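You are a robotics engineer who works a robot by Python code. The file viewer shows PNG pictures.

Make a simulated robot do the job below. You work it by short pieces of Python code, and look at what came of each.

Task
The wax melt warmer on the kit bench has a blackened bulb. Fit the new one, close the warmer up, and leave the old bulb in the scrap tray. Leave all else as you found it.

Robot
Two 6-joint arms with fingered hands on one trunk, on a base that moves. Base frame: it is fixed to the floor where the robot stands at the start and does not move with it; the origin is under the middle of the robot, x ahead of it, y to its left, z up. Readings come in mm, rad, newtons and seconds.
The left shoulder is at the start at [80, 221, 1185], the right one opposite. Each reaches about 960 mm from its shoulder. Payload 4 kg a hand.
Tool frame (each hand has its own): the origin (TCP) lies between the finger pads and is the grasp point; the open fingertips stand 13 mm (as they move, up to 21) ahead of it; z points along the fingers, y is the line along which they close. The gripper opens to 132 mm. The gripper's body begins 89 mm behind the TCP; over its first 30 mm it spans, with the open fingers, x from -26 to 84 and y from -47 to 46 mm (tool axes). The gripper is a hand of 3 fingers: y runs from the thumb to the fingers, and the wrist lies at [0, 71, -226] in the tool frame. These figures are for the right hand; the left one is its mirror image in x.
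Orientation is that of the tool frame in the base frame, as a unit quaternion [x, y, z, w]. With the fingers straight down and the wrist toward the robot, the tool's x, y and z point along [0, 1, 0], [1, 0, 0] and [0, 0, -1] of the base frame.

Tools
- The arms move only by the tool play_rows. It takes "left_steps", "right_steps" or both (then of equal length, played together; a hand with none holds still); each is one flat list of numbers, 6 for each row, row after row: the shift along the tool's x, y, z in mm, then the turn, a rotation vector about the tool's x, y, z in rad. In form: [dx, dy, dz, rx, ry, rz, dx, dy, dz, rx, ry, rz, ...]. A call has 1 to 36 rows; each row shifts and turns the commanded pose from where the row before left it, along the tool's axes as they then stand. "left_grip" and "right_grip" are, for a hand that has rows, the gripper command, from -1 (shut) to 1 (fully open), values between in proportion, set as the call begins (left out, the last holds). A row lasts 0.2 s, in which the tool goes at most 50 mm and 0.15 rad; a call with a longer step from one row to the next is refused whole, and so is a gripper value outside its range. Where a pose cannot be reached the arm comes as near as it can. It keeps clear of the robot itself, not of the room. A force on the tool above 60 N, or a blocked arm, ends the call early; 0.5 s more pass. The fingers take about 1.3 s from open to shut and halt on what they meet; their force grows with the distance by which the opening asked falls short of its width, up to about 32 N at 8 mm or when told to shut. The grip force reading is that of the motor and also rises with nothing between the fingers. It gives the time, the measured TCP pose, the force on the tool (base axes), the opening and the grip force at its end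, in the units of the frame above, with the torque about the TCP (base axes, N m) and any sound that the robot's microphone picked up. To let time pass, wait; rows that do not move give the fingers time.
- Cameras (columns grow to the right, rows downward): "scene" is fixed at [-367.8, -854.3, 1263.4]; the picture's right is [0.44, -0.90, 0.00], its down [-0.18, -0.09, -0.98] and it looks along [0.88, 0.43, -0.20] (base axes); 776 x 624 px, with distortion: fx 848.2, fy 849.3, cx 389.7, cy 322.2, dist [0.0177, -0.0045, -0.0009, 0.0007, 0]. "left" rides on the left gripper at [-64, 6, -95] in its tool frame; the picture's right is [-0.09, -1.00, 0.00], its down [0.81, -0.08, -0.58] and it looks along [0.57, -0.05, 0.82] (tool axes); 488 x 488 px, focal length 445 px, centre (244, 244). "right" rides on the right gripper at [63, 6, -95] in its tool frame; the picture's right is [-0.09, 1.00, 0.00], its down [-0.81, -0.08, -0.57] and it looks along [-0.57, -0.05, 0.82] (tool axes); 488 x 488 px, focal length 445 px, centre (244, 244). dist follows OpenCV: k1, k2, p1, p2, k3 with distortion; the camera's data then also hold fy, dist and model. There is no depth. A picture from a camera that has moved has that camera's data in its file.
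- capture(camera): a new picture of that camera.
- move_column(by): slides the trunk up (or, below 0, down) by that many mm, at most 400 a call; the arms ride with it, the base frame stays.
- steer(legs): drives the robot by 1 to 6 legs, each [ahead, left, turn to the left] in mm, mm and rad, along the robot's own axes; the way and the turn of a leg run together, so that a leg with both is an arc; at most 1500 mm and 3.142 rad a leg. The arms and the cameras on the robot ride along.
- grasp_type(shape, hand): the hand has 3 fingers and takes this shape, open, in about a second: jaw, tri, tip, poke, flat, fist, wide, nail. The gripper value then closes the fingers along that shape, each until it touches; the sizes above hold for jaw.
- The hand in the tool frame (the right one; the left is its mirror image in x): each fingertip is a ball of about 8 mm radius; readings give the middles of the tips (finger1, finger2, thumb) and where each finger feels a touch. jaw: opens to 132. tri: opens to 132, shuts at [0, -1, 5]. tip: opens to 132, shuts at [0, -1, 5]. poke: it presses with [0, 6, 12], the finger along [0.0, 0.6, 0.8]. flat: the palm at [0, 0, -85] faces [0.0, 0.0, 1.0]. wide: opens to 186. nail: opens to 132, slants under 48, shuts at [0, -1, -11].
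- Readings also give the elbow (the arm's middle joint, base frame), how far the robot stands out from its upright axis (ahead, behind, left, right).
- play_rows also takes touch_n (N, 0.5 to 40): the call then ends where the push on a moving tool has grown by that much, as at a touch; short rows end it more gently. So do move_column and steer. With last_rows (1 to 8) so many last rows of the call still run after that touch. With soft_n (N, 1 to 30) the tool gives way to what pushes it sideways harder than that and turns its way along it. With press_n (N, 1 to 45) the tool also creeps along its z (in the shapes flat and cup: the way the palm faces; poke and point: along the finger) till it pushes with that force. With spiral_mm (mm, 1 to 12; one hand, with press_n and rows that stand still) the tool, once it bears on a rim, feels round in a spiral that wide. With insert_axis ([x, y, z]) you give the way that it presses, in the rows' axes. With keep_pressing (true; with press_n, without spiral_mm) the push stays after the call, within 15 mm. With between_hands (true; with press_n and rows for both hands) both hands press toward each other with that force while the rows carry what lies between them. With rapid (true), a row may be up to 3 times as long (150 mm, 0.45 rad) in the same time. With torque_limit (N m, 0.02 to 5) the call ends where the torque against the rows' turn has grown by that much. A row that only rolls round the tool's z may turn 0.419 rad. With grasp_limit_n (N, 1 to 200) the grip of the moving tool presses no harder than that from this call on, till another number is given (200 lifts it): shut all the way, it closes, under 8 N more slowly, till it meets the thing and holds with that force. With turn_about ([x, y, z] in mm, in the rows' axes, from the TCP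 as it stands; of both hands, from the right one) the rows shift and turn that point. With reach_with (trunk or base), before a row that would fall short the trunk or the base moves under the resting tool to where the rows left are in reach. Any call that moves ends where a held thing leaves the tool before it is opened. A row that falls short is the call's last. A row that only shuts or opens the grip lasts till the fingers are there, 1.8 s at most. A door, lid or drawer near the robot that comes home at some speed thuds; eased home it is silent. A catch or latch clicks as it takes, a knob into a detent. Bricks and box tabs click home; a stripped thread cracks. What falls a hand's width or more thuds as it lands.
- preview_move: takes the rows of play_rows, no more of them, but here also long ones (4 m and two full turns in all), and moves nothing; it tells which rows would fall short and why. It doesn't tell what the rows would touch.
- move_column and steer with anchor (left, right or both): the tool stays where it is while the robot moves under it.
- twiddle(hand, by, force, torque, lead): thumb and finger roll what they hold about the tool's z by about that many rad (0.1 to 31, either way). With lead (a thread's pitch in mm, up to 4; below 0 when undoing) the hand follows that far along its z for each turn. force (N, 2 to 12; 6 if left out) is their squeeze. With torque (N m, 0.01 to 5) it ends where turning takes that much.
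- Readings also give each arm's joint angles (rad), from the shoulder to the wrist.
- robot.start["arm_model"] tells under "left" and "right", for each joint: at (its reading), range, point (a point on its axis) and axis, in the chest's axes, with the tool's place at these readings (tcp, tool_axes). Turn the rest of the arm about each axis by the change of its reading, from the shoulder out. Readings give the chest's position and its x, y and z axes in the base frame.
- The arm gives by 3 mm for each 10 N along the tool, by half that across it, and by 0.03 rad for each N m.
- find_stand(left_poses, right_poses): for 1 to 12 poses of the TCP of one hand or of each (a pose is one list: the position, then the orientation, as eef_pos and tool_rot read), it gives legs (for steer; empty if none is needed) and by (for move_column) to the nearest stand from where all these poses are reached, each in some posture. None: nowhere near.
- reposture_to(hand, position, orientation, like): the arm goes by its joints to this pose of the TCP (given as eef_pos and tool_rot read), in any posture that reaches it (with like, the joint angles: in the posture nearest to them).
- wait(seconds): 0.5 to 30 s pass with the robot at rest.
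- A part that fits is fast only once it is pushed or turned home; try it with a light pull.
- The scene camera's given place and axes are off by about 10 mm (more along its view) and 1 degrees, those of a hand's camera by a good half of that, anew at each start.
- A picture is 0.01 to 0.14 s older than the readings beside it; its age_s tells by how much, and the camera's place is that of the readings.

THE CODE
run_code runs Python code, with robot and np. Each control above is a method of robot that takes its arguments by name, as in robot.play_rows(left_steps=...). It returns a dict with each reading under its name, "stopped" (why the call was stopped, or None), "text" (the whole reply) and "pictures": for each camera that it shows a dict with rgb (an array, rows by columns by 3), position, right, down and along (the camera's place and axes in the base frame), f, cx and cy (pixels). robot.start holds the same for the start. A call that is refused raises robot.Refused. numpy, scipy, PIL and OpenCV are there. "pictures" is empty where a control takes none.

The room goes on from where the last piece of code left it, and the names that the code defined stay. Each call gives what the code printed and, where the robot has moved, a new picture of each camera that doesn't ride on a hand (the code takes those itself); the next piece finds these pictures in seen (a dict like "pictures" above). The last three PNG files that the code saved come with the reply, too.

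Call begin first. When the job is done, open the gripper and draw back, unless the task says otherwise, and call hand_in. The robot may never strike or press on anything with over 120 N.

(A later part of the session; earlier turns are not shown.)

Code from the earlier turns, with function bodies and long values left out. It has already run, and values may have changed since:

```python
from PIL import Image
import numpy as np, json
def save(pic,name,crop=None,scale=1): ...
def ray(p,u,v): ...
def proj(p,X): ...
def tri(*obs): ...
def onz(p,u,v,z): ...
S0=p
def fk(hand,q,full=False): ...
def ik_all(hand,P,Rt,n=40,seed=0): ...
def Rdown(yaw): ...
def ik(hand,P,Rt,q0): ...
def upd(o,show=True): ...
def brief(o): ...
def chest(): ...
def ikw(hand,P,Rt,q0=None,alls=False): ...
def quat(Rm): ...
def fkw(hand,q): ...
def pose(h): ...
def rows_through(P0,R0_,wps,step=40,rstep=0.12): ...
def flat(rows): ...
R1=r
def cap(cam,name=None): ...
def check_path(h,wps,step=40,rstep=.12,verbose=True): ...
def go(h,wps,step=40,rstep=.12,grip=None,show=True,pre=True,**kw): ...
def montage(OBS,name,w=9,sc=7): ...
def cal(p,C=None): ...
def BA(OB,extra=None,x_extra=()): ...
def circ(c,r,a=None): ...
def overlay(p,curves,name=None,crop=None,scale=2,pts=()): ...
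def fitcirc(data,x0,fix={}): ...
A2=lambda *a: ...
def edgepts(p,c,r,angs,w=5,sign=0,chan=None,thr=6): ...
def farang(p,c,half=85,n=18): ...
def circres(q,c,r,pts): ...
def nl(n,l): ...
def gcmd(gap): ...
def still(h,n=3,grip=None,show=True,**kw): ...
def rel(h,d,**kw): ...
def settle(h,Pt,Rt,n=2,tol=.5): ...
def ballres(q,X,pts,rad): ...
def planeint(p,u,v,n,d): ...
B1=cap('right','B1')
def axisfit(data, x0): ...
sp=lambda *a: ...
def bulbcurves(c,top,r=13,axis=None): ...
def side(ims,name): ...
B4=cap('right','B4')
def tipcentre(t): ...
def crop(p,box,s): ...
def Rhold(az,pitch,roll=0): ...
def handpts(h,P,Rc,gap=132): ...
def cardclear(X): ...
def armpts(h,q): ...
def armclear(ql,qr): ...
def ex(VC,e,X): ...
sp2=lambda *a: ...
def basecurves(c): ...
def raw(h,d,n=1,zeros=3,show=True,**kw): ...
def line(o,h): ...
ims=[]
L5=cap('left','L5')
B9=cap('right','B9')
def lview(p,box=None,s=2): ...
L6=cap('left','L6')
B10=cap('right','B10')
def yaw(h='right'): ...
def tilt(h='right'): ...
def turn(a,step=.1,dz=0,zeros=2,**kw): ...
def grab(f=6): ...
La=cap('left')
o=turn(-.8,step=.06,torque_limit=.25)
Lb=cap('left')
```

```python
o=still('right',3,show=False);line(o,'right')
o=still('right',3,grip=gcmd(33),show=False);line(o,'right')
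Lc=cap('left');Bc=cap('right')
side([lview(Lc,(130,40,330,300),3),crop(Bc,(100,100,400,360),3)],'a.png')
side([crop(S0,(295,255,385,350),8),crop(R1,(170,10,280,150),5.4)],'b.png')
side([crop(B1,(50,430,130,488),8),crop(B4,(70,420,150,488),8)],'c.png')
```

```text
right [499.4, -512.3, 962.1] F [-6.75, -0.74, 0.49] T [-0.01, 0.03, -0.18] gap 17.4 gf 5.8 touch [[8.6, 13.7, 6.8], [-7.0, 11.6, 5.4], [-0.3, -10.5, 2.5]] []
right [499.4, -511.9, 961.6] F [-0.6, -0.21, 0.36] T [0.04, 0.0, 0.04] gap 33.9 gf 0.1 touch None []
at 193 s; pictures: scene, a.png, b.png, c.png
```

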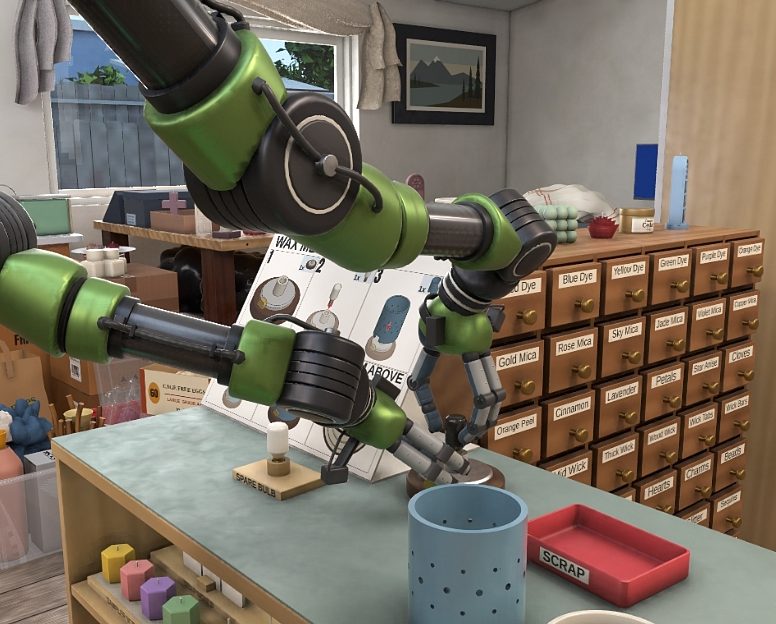

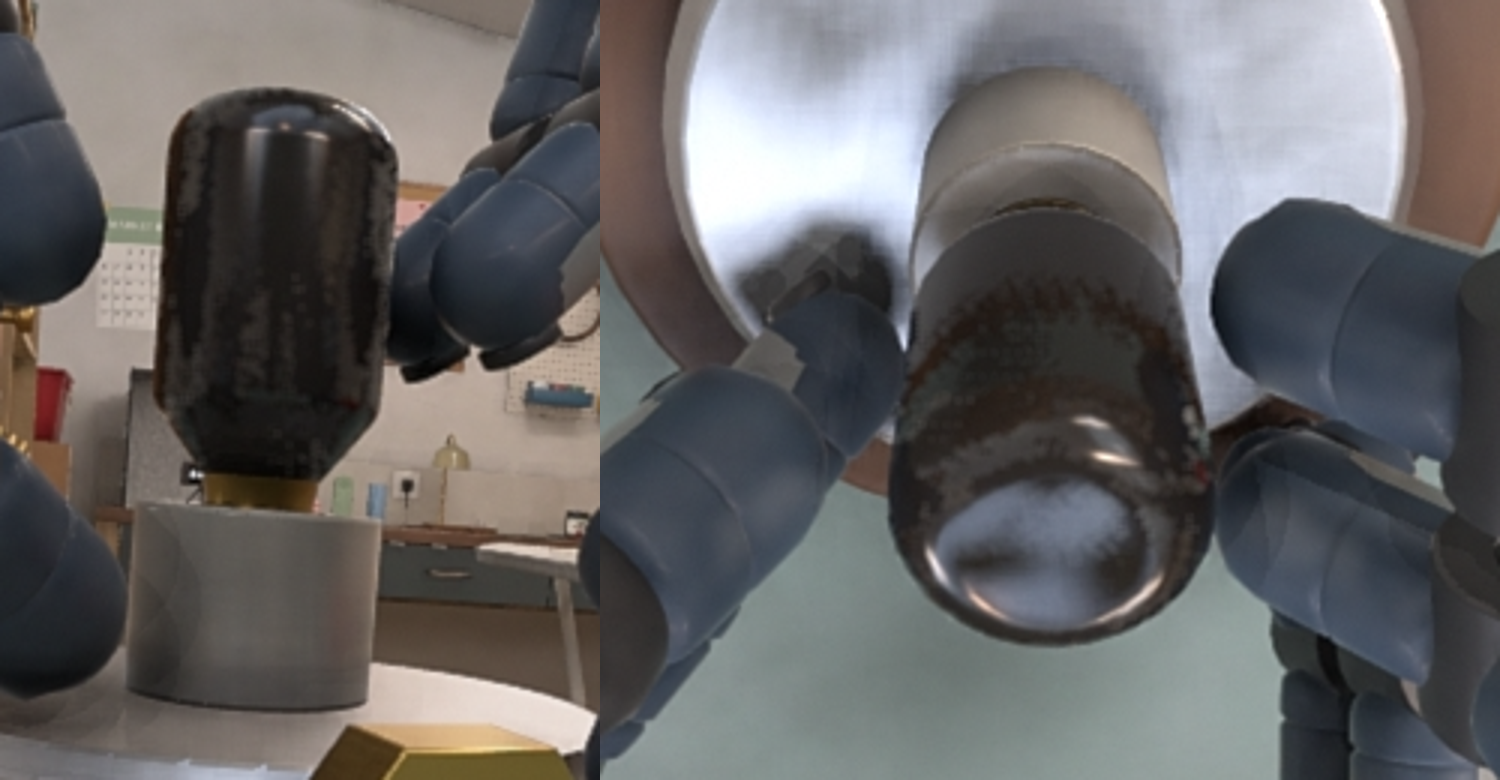

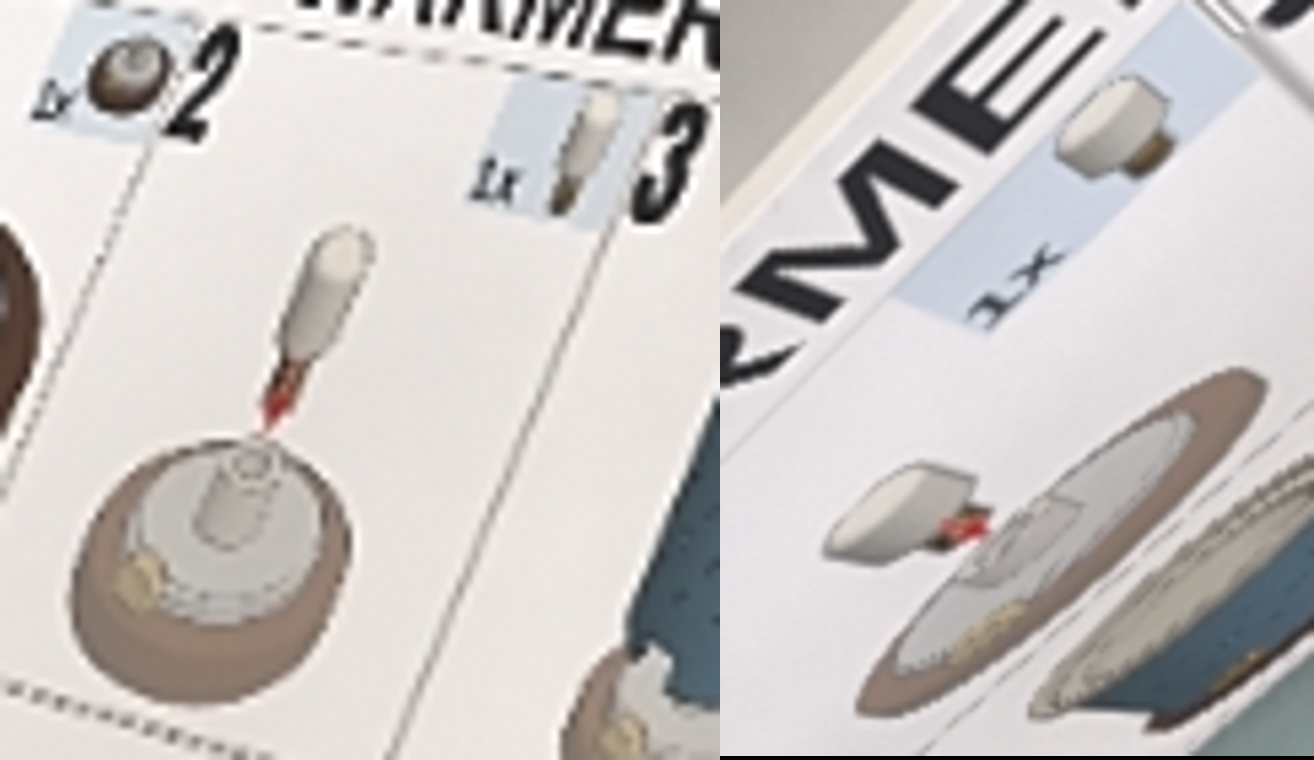

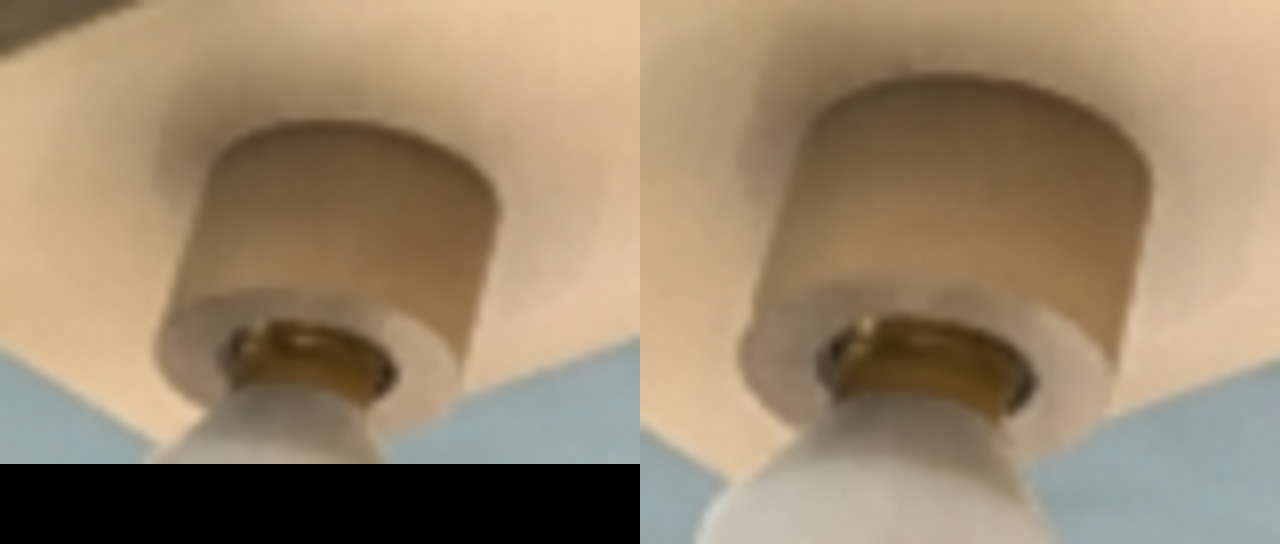

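```python
def edgey(p,x0,x1,y0,y1,sign,chan=(1/3,1/3,1/3)):
    g=np.rot90(p['rgb'],2).astype(float)@np.array(chan);v=g[:,x0:x1].mean(1)
    d=sign*np.diff(v)[y0:y1];i=np.argmax(d);lo,hi=max(0,i-2),min(len(d),i+3);w=np.maximum(d[lo:hi],0)
    return y0+1+(w*np.arange(lo,hi)).sum()/w.sum()
def heights(p):
    top=edgey(p,216,228,20,85,-1);sb=edgey(p,205,225,268,282,1)
    return round(top,2),round(sb,2),round(sb-top,2)
for n,p in dict(L5=L5,L6=L6,La=La,Lb=Lb,Lc=Lc).items(): print(n,heights(p))
```

```text
L5 (np.float64(70.04), np.float64(277.9), np.float64(207.86))
L6 (np.float64(69.47), np.float64(277.32), np.float64(207.85))
La (np.float64(69.43), np.float64(277.24), np.float64(207.82))
Lb (np.float64(69.33), np.float64(277.1), np.float64(207.78))
Lc (np.float64(69.71), np.float64(277.39), np.float64(207.68))
at 193 s; pictures: none, as the robot has not moved
```

```python
turn(.65,step=.14);o=grab(12)
o=upd(robot.play_rows(right_steps=[0,0,-.4,0,0,0]*3+[0]*18),False);line(o,'right');print(heights(cap('left')))
o=upd(robot.play_rows(right_steps=[0,0,.4,0,0,0]*3+[0]*18),False);line(o,'right')
for i in range(5):
    o=turn(-.07,step=.035,zeros=3);line(o,'right');print('   ',round(yaw(),1),heights(cap('left')),o['left_mean force'])
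    if abs(o['right_torque'][2])>.36: break
Lb=cap('left');lview(Lb).save('a.png')
```

```text
right [501.2, -514.8, 962.7] F [-0.86, -1.4, 0.38] T [-0.03, 0.0, 0.01] gap 19.2 gf 9.0 touch [[8.4, 13.0, 5.6], [-6.7, 11.0, 5.4], [1.7, -10.4, 3.2]] []
  centre (array([2.1, 1.8]), 19.5) yaw -140.6 tilt [-0.002  0.001]
right [501.0, -514.8, 963.0] F [-0.12, -1.37, -0.03] T [0.0, 0.04, 0.01] gap 18.5 gf 10.4 touch [[8.1, 13.1, 4.8], [-8.4, 10.2, 4.7], [1.7, -10.7, 4.4]] []
(np.float64(69.47), np.float64(277.14), np.float64(207.67))
right [501.5, -514.7, 962.6] F [-1.89, -1.42, 0.37] T [-0.04, 0.04, 0.02] gap 18.8 gf 12.1 touch [[7.7, 13.4, 4.8], [-8.7, 10.5, 4.8], [0.9, -10.2, 2.5]] []
right [501.2, -514.6, 962.5] F [-1.59, -0.1, 0.52] T [-0.02, 0.03, -0.1] gap 18.6 gf 12.5 touch [[7.8, 12.6, 6.1], [-8.3, 10.0, 5.1], [1.2, -10.0, 2.5]] []
    -136.9 (np.float64(69.61), np.float64(277.19), np.float64(207.59)) [-1.25, 0.33, 13.39]
right [500.8, -514.4, 962.5] F [-2.93, 0.54, 0.6] T [-0.01, 0.03, -0.15] gap 18.2 gf 12.1 touch [[9.3, 12.9, 4.8], [-6.9, 10.6, 5.1], [-0.2, -9.6, 3.1]] []
    -132.8 (np.float64(69.73), np.float64(277.19), np.float64(207.46)) [-0.5, 0.44, 13.17]
right [500.3, -513.8, 964.2] F [-2.41, 1.15, 0.19] T [0.0, 0.07, -0.15] gap 18.3 gf 11.9 touch [[9.3, 13.7, 4.9], [-7.1, 10.7, 4.9], [-0.3, -10.1, 3.3]] []
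    -128.8 (np.float64(69.55), np.float64(277.18), np.float64(207.64)) [-1.06, 0.23, 13.43]
right [500.2, -513.8, 964.0] F [-3.94, 1.37, 1.26] T [-0.04, 0.07, -0.07] gap 18.3 gf 11.5 touch [[8.7, 13.1, 5.3], [-7.0, 10.9, 5.7], [0.3, -9.8, 3.5]] []
    -124.7 (np.float64(69.39), np.float64(277.13), np.float64(207.74)) [0.04, 0.01, 12.34]
right [500.1, -514.0, 964.0] F [-5.6, 2.71, 1.78] T [-0.01, 0.01, -0.08] gap 18.5 gf 12.4 touch [[9.2, 12.4, 4.3], [-8.2, 11.0, 4.9], [-1.0, -9.4, 3.0]] []
    -120.6 (np.float64(69.44), np.float64(277.26), np.float64(207.82)) [0.0, -0.51, 12.28]
at 205 s; pictures: scene, a.png
```

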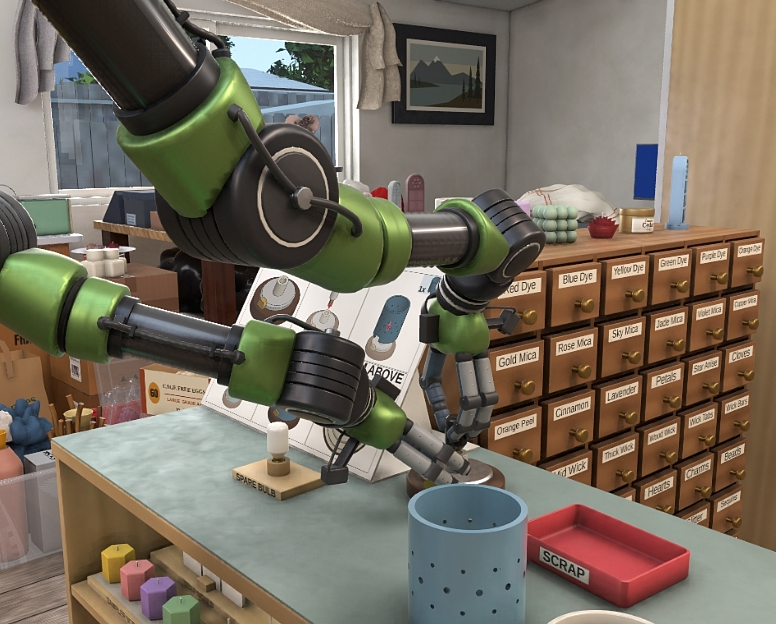

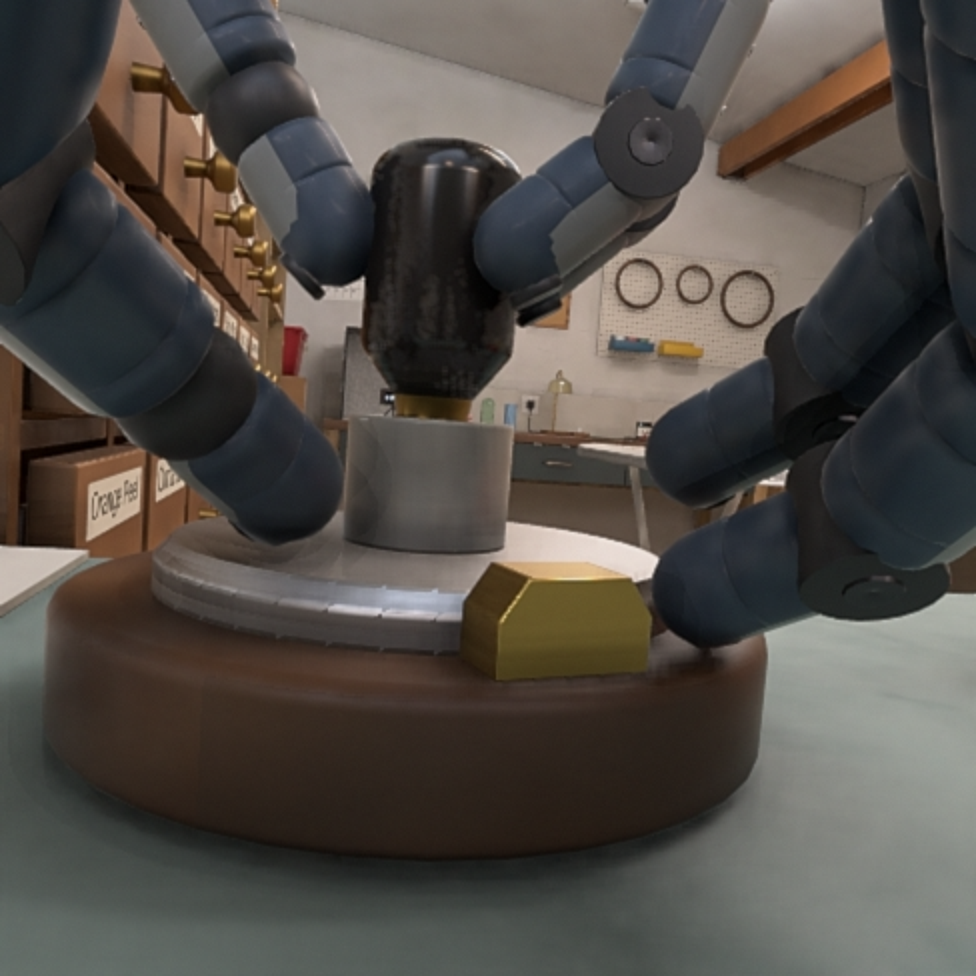

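```python
still('right',3,grip=gcmd(30),show=False)
turn(.3,step=.14)
upd(robot.play_rows(right_steps=[1.2,.5,0,0,0,0]+[0]*12),False)
o=grab(6)
o=upd(robot.twiddle(hand='right',by=-3.0,force=8,lead=-2.5));print(yaw(),tilt())
Lb=cap('left');lview(Lb).save('a.png');print(heights(Lb))
```

```text
right [502.2, -513.4, 964.8] F [0.05, -0.01, -0.13] T [-0.01, -0.01, -0.03] gap 18.5 gf 5.4 touch [[8.1, 13.8, 4.8], [-8.2, 12.3, 5.2], [-1.4, -10.3, 4.0]] []
  centre (array([1.1, 2.8]), 19.7) yaw -137.5 tilt [-0.003 -0.001]
t=259.5 stopped=None
 left: p=[470.8, -511.7, 923.0] F=[-0.2, 0.4, 0.3] T=[0.01, 0.02, 0.01] gap=42.6 gf=0.1
 right: p=[501.1, -516.9, 965.3] F=[-1.0, -0.2, 0.0] T=[0.04, -0.02, 0.01] gap=28.4 gf=0.1
 left_mean force: [0.11, 0.31, 1.28]
 left_touch: [[-16.2, 29.5, 14.7], None, [-5.2, -33.4, 14.7]]
 right_mean force: [0.09, 0.27, -0.09]
 fingers rolled: -3.002
 strokes: 6
-126.10783230764642 [-0.01   0.001]
(np.float64(65.15), np.float64(278.34), np.float64(213.19))
at 260 s; pictures: scene, a.png
```

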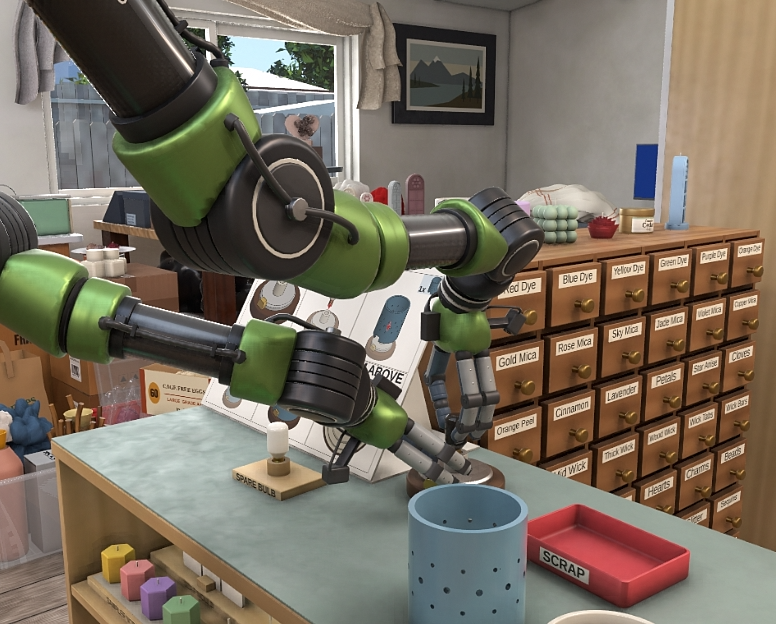

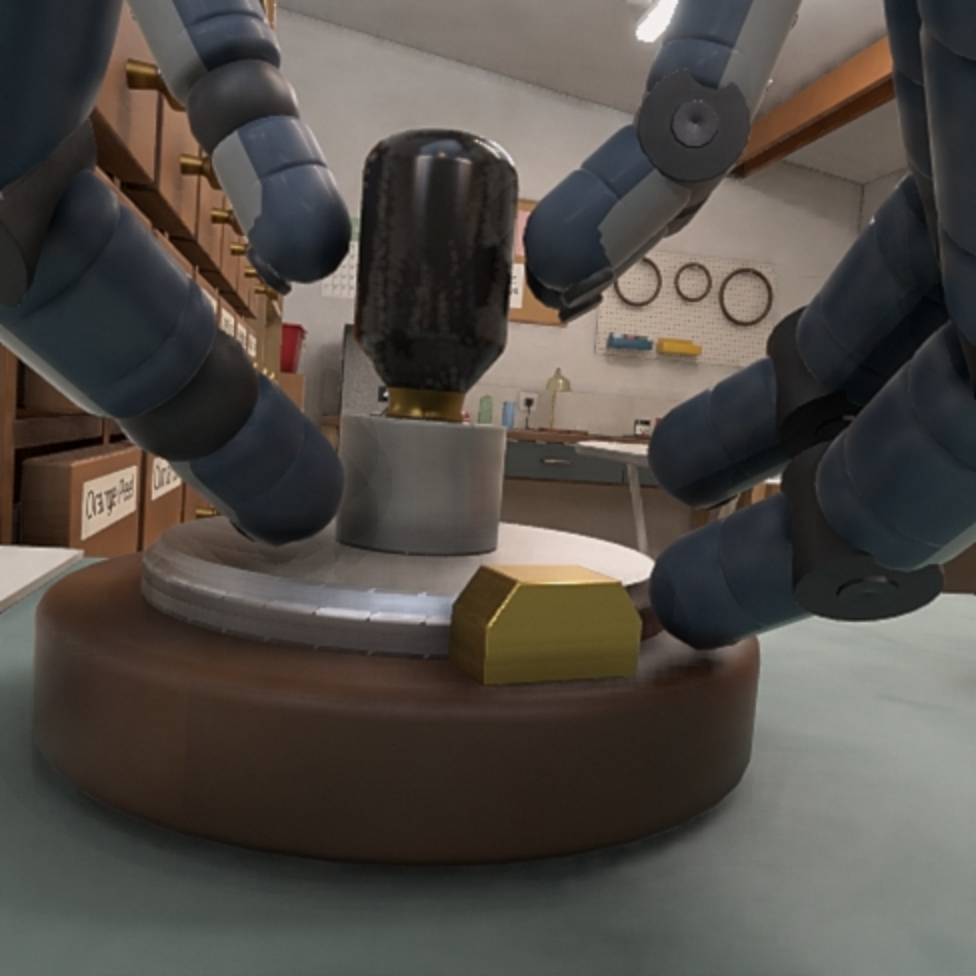

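```python
def press(f=12):
    ax=[float(x) for x in pose('left')[1].T@np.array([0,0,-1.])]
    o=upd(robot.play_rows(left_steps=[0]*60,press_n=f,insert_axis=ax,keep_pressing=True),False);line(o,'left');print(o['stopped'])
    o=upd(robot.wait(seconds=.6),False);line(o,'left');return o
o=press()
Lb=cap('left');lview(Lb).save('a.png');print(heights(Lb))
```

```text
left [470.9, -511.9, 922.6] F [-0.78, 1.45, 10.5] T [0.07, -0.11, -0.05] gap 44.2 gf 0.0 touch [[-16.0, 29.2, 13.9], None, [-5.1, -33.5, 14.0]] []
None
left [471.0, -511.4, 922.7] F [-0.52, 2.22, 12.11] T [0.11, -0.09, -0.01] gap 43.0 gf 0.1 touch [[-15.3, 31.0, 14.1], None, [-4.6, -32.9, 15.4]] []
(np.float64(65.23), np.float64(277.76), np.float64(212.53))
at 263 s; pictures: scene, a.png
```

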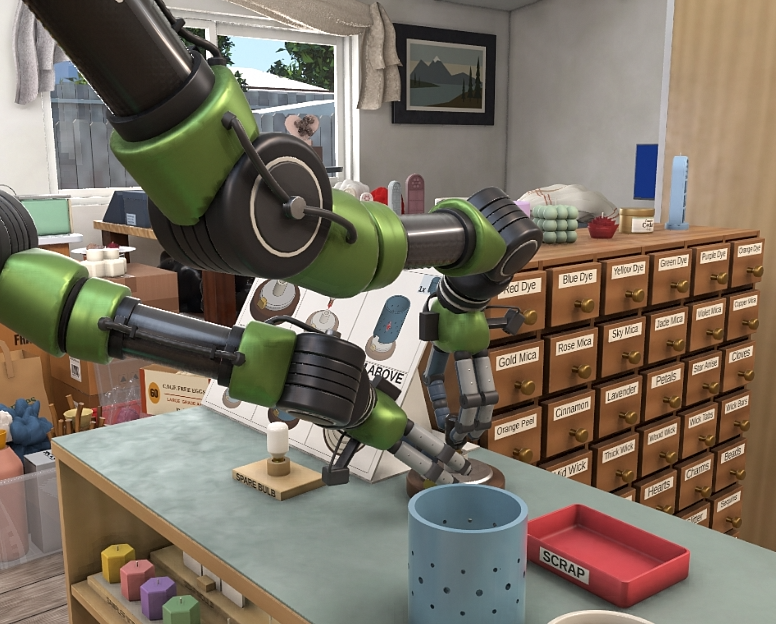

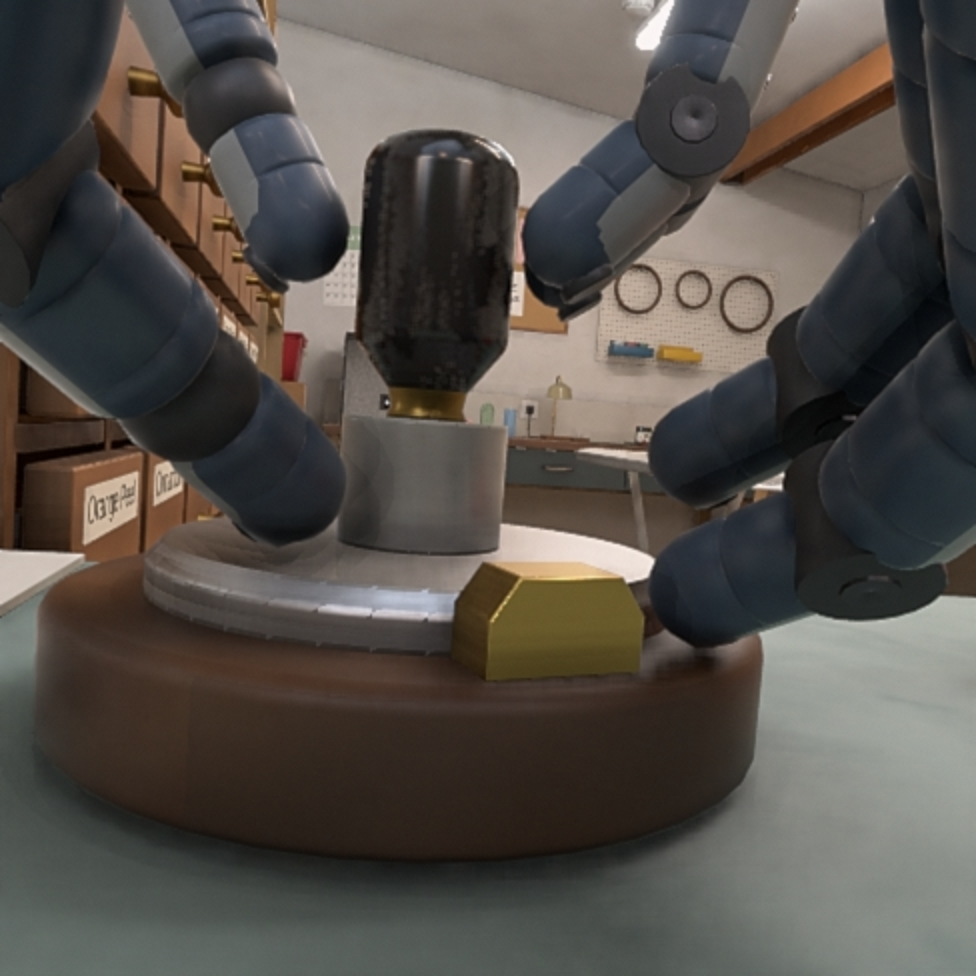

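```python
CB=[0,1.6,0]
def shift(d,zeros=2,**kw):
    n=max(1,int(np.ceil(np.linalg.norm(d)/1.0)));return upd(robot.play_rows(right_steps=[float(x)/n for x in d]*n+[0]*(6*zeros),**kw),False)
def ftool(o): return (pose('right')[1].T@np.array(o.get('right_mean force',o['right_ft_force']))).round(1)
def qgrab(f=6):
    still('right',1,grip=-1,grasp_limit_n=f,show=False);o=still('right',3,show=False)
    return o,tipcentre(o['right_fingertips'])[0]
def release(g=31): return still('right',3,grip=gcmd(g),show=False)
def toyaw(y): return turn(np.radians(yaw()-y),step=.14,turn_about=CB)
toyaw(-150)
for i in range(2):
    o,c=qgrab();print(c,ftool(o),o['right_eef_pos']);release()
    d=np.r_[c-CB[:2],0]
    if np.linalg.norm(d)<.8: break
    shift(d)
TOT=3.2
def unstroke(a=.7):
    global TOT
    o,c=qgrab();f0=ftool(o)
    o=turn(-a,step=.08,dz=-a*2.9/6.283,zeros=3,turn_about=CB);TOT+=a
    f1=ftool(o);tz=o['right_torque'][2];h1=heights(cap('left'))[2]
    o=shift([0,0,-1.5],zeros=3);f2=ftool(o);h2=heights(cap('left'))[2]
    print(f'tot {TOT:.1f} c',c,'f',f0,f1,'tz',tz,'pull',f2,'h',h1,h2,'z',o['right_eef_pos'][2],'L',o['left_mean force'][2])
    if h2-h1>1.6: return True
    shift([0,0,1.5],zeros=1);release();turn(a,step=.14,turn_about=CB)
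    d=np.r_[(c-CB[:2])*.5,0]
    if np.linalg.norm(d)>.4: shift(d,zeros=1)
    return False
for k in range(4):
    if unstroke(): print('free?');break
Lb=cap('left');lview(Lb).save('a.png')
```

```text
[-0.  -0.3] [-0.2 -1.   0.1] [501.0, -517.3, 964.3]
Traceback (most recent call last):
  File "code64", line 16, in <module>
    shift(d)
    ~~~~~^^^
  File "code64", line 4, in shift
    n=max(1,int(np.ceil(np.linalg.norm(d)/1.0)));return upd(robot.play_rows(right_steps=[float(x)/n for x in d]*n+[0]*(6*zeros),**kw),False)
                                                            ~~~~~~~~~~~~~~~^^^^^^^^^^^^^^^^^^^^^^^^^^^^^^^^^^^^^^^^^^^^^^^^^^^^^^^^^^
Refused: row 1 steps farther than a row can; nothing moved
at 269 s; pictures: scene
```

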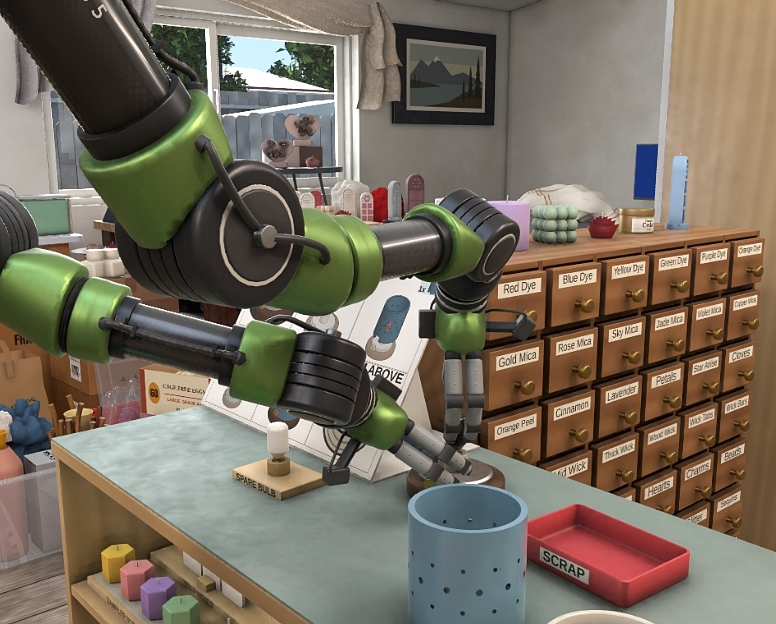

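```python
def shift(d,zeros=2,**kw):
    n=max(1,int(np.ceil(np.linalg.norm(d)/1.0)));return upd(robot.play_rows(right_steps=([float(x)/n for x in d]+[0,0,0])*n+[0]*(6*zeros),**kw),False)
shift([0,-1.6,0])
TOT=3.2
def unstroke(a=.7):
    global TOT
    o,c=qgrab();f0=ftool(o)
    o=turn(-a,step=.08,dz=-a*2.9/6.283,zeros=3,turn_about=CB);TOT+=a
    f1=ftool(o);tz=o['right_torque'][2];h1=heights(cap('left'))[2]
    o=shift([0,0,-1.5],zeros=3);f2=ftool(o);h2=heights(cap('left'))[2]
    print(f'tot {TOT:.1f} c',c,'f',f0,f1,'tz',tz,'pull',f2,'h',h1,h2,'z',o['right_eef_pos'][2],'L',o['left_mean force'][2])
    if h2-h1>1.6: return True
    shift([0,0,1.5],zeros=1);release();turn(a,step=.14,turn_about=CB)
    d=np.r_[(c-CB[:2])*.5,0]
    if np.linalg.norm(d)>.4: shift(d,zeros=1)
    return False
for k in range(4):
    if unstroke(): print('free?');break
Lb=cap('left');lview(Lb).save('a.png')
```

```text
tot 3.9 c [-0.9  0.9] f [-0.2 -0.3  0.1] [ 2.3  0.5 -1.3] tz -0.03 pull [ 1.2  1.2 -0.1] h 214.1 214.27 z 965.5 L 10.83
tot 4.6 c [0.5 1.8] f [ 0.3 -0.2  0. ] [-0.5  1.3 -1.2] tz -0.04 pull [-2.5  1.7 -0.5] h 214.94 215.22 z 966.1 L 11.48
tot 5.3 c [-0.3  1.5] f [ 0.8 -0.1 -0.2] [ 0.3 -0.7 -0.8] tz 0.0 pull [ 1.1 -0.4  2.6] h 215.85 216.65 z 966.0 L 11.93
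tot 6.0 c [0.1 1.5] f [-1.4  0.3 -0.1] [-2.8 -0.6  0.1] tz 0.0 pull [-1.9 -0.6  3.3] h 217.59 216.44 z 965.4 L 12.1
at 311 s; pictures: scene, a.png
```

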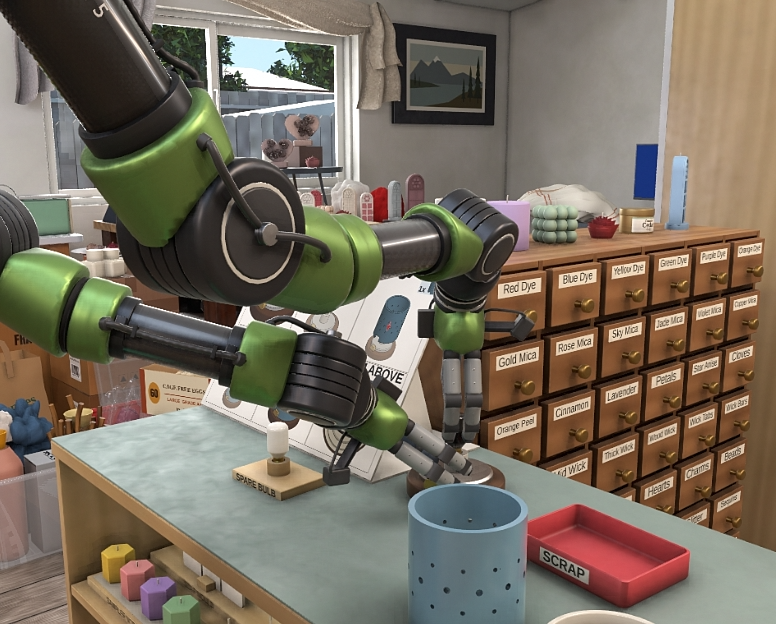

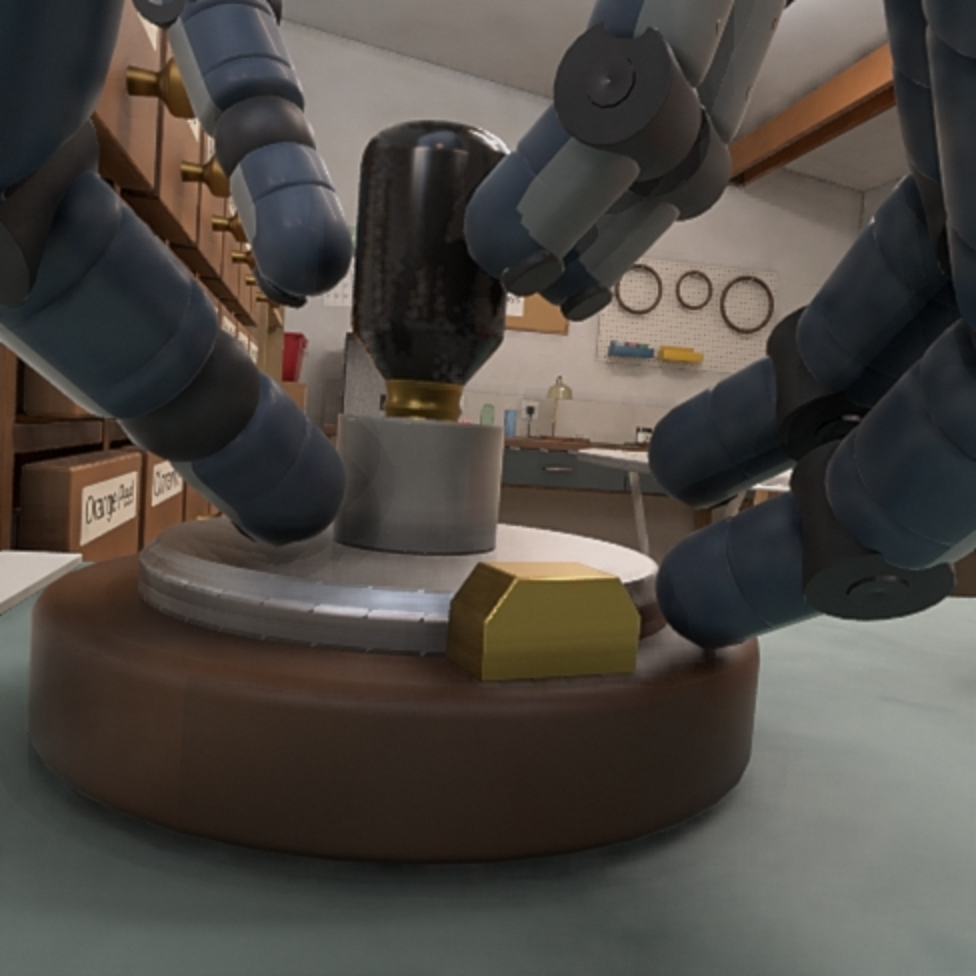

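```python
def unstroke(a=.7,pull=2.2):
    global TOT
    o,c=qgrab();f0=ftool(o)
    o=turn(-a,step=.08,dz=-a*2.9/6.283,zeros=3,turn_about=CB);TOT+=a
    f1=ftool(o);tz=o['right_torque'][2];h1=heights(cap('left'))[2]
    o=shift([0,0,-pull],zeros=3);f2=ftool(o);h2=heights(cap('left'))[2]
    print(f'tot {TOT:.1f} c',c,'f',f0,f1,'tz',tz,'pull',f2,'h',h1,h2,'z',o['right_eef_pos'][2],'L',o['left_mean force'][2],[t is not None for t in o.get('left_touch',[])],[l for l in o['text'].split('\n') if 'sound' in l])
    if h2-h1>2.2 and f2[2]<1.5: return True
    shift([0,0,pull],zeros=1);release();turn(a,step=.14,turn_about=CB)
    d=np.r_[(c-CB[:2])*.5,0]
    if np.linalg.norm(d)>.4: shift(d,zeros=1)
    return False
for k in range(6):
    if unstroke(): print('free?');break
Lb=cap('left');lview(Lb).save('a.png')
```

```text
tot 6.7 c [0.4 2. ] f [ 0.5  0.8 -0.4] [-0.7  1.   0. ] tz -0.01 pull [-0.6  0.7  2.4] h 218.19 218.4 z 963.6 L 12.3 [True, False, True] []
tot 7.4 c [0.3 1.1] f [0.6 1.8 0.3] [-1.5  0.8  0.4] tz -0.03 pull [-1.3  2.1  3.5] h 219.21 219.24 z 966.2 L 12.47 [True, False, True] []
tot 8.1 c [1.2 1.9] f [ 0.3 -0.1  0. ] [ 1.2 -0.7 -1.9] tz -0.01 pull [ 2.  -0.4  2.2] h 220.11 219.69 z 966.3 L 12.44 [True, False, True] []
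tot 8.8 c [0.1 1.5] f [-0.6 -0.6 -0.2] [-0.8  0.3 -1.8] tz 0.01 pull [-2.6 -1.4  2.4] h 220.04 221.33 z 965.6 L 11.33 [True, False, True] []
tot 9.5 c [-0.   1.5] f [ 0.1  0.6 -0.1] [-0.1  0.6 -0. ] tz 0.0 pull [0.5 1.2 2.8] h 222.7 221.79 z 966.1 L 12.9 [True, False, True] []
tot 10.2 c [0.6 1.4] f [-0.2  0.1 -0.1] [-1.5  0.6 -0.5] tz -0.04 pull [-1.  -0.2  2.9] h 222.98 223.21 z 965.9 L 12.46 [True, False, True] []
at 375 s; pictures: scene, a.png
```

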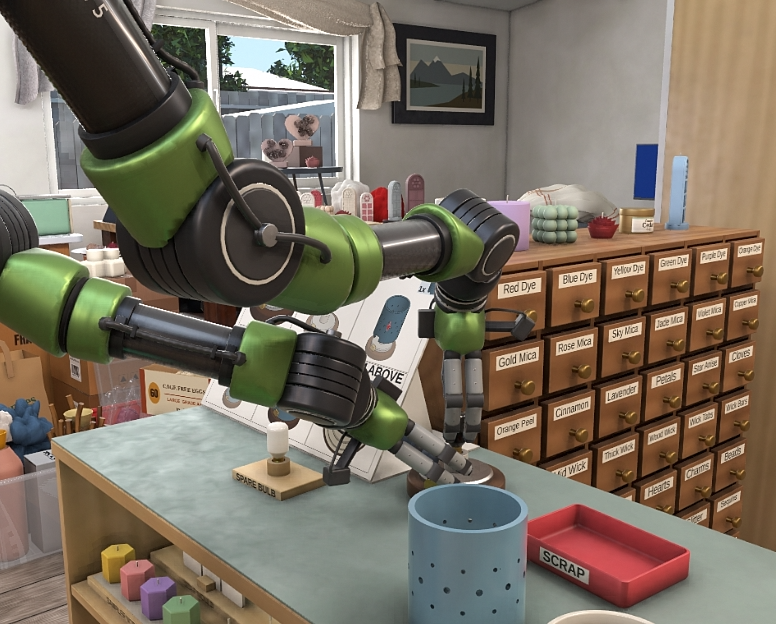

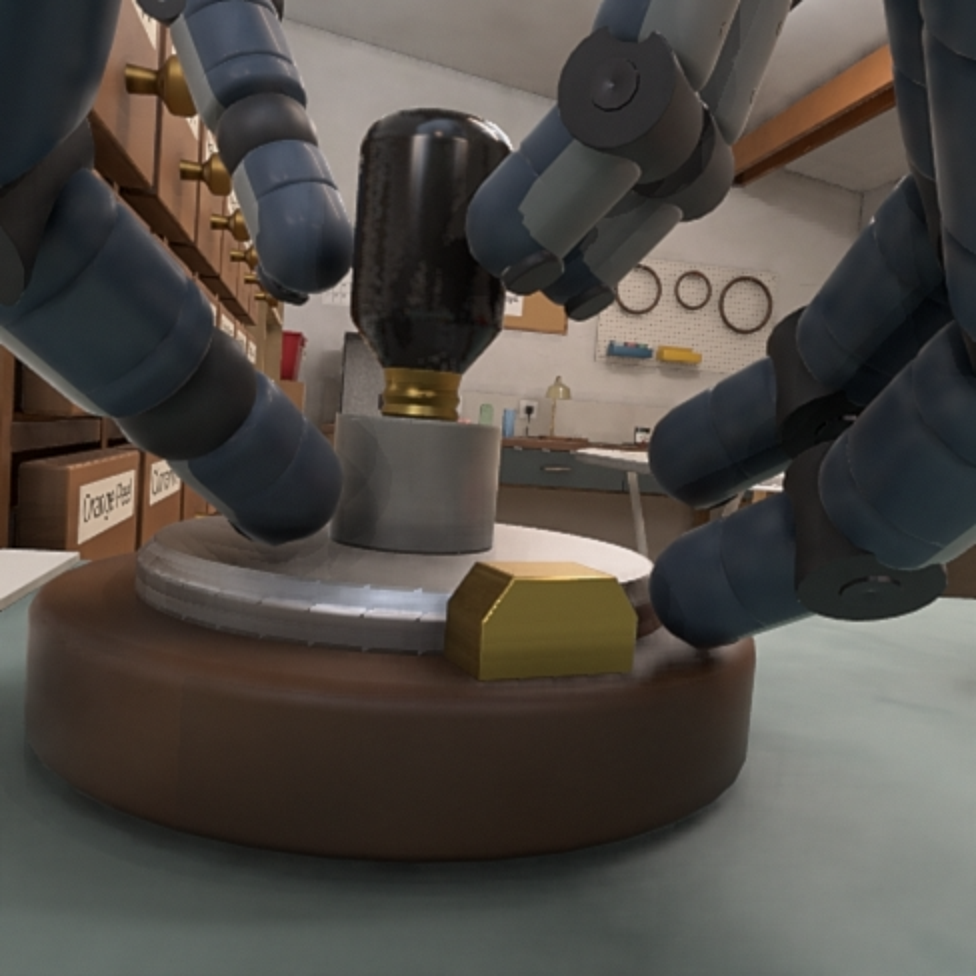

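```python
shift([0,0,-3])
for k in range(6):
    if unstroke(): print('free?');break
Lb=cap('left');lview(Lb).save('a.png')
```

```text
tot 10.9 c [0.7 1.2] f [ 0.8 -0.9  0.3] [ 0.3  0.7 -0.2] tz -0.04 pull [1.4 0.9 3.5] h 223.98 224.08 z 968.3 L 12.84 [True, False, True] []
tot 11.6 c [0.3 1.5] f [ 0.2 -1.   0. ] [-3.  -0.8  0. ] tz 0.0 pull [-1.8 -1.   4.6] h 224.93 224.72 z 968.8 L 12.09 [True, False, True] []
tot 12.3 c [-0.6  2.5] f [ 1.2  0.1 -0.2] [ 1.9 -0.9 -0.2] tz -0.02 pull [ 1.5 -1.2  2.7] h 225.91 226.3 z 968.0 L 12.23 [True, False, True] []
tot 13.0 c [-0.4  2.3] f [-0.1  0.1 -0. ] [-3.  -0.8  0. ] tz -0.05 pull [-1.2 -0.1  2.4] h 226.29 226.8 z 968.7 L 12.41 [True, False, True] []
tot 13.7 c [-0.   2.9] f [ 0.5 -0.  -0. ] [ 0.7 -0.3  0.6] tz -0.03 pull [ 0.4 -2.3  2.7] h 227.38 227.99 z 969.3 L 12.05 [True, False, True] []
tot 14.4 c [-0.2  1.4] f [-0.3  0.1 -0.2] [-0.3 -0.2 -0.3] tz 0.0 pull [-0.2 -0.4  2.4] h 228.93 228.96 z 969.5 L 12.3 [True, False, True] []
at 440 s; pictures: scene, a.png
```

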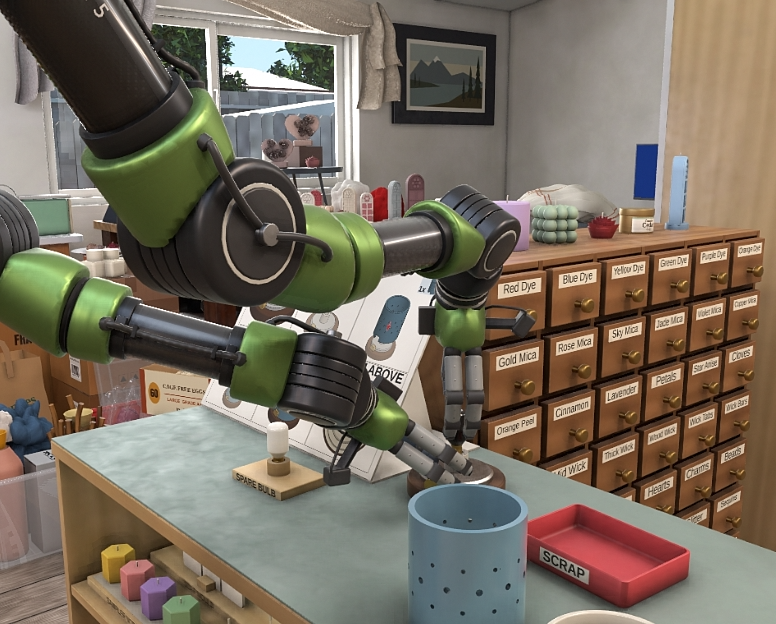

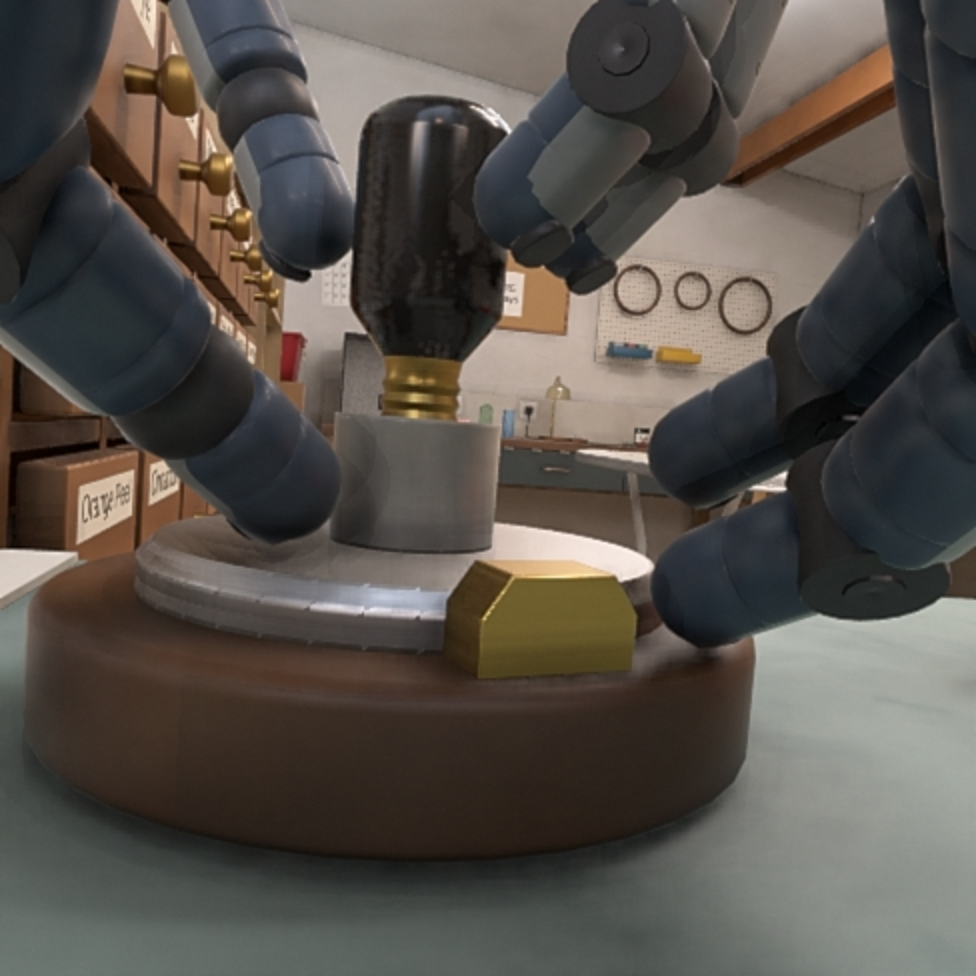

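```python
for k in range(6):
    if unstroke(): print('free?');break
Lb=cap('left');lview(Lb).save('a.png')
```

```text
tot 15.1 c [0.7 1.3] f [ 0.2  0.4 -0.1] [ 0.1  0.2 -1.1] tz -0.01 pull [ 2.  -0.4 -0.4] h 229.56 229.8 z 968.7 L 12.36 [True, False, True] []
tot 15.8 c [0.2 0.5] f [-0.2 -0.4  0.2] [ 0.5  1.1 -0.7] tz -0.05 pull [0.4 0.4 3. ] h 229.96 230.81 z 968.2 L 12.13 [True, False, True] []
tot 16.5 c [0.5 1.2] f [ 0.5 -1.1 -0.1] [ 0.2  0.6 -1.3] tz 0.01 pull [-0.3  0.2  3. ] h 231.71 231.36 z 968.2 L 12.79 [True, False, True] []
tot 17.2 c [0.2 1.8] f [-0.2 -0.5  0.3] [-0.3  0.8 -0.1] tz -0.04 pull [-0.8  1.   3.3] h 232.43 232.39 z 968.7 L 12.43 [True, False, True] []
tot 17.9 c [0.5 1.5] f [ 0.5 -0.1 -0.2] [-0.2  0.7 -0.1] tz -0.02 pull [-1.2  2.2  2.4] h 233.76 233.41 z 968.9 L 12.48 [True, False, True] []
tot 18.6 c [0.9 2.4] f [ 0.1  1.  -0.1] [-0.9  1.7  0.1] tz -0.02 pull [-2.2  0.8  2.7] h 234.26 233.84 z 968.8 L 12.9 [True, False, True] []
at 508 s; pictures: scene, a.png
```

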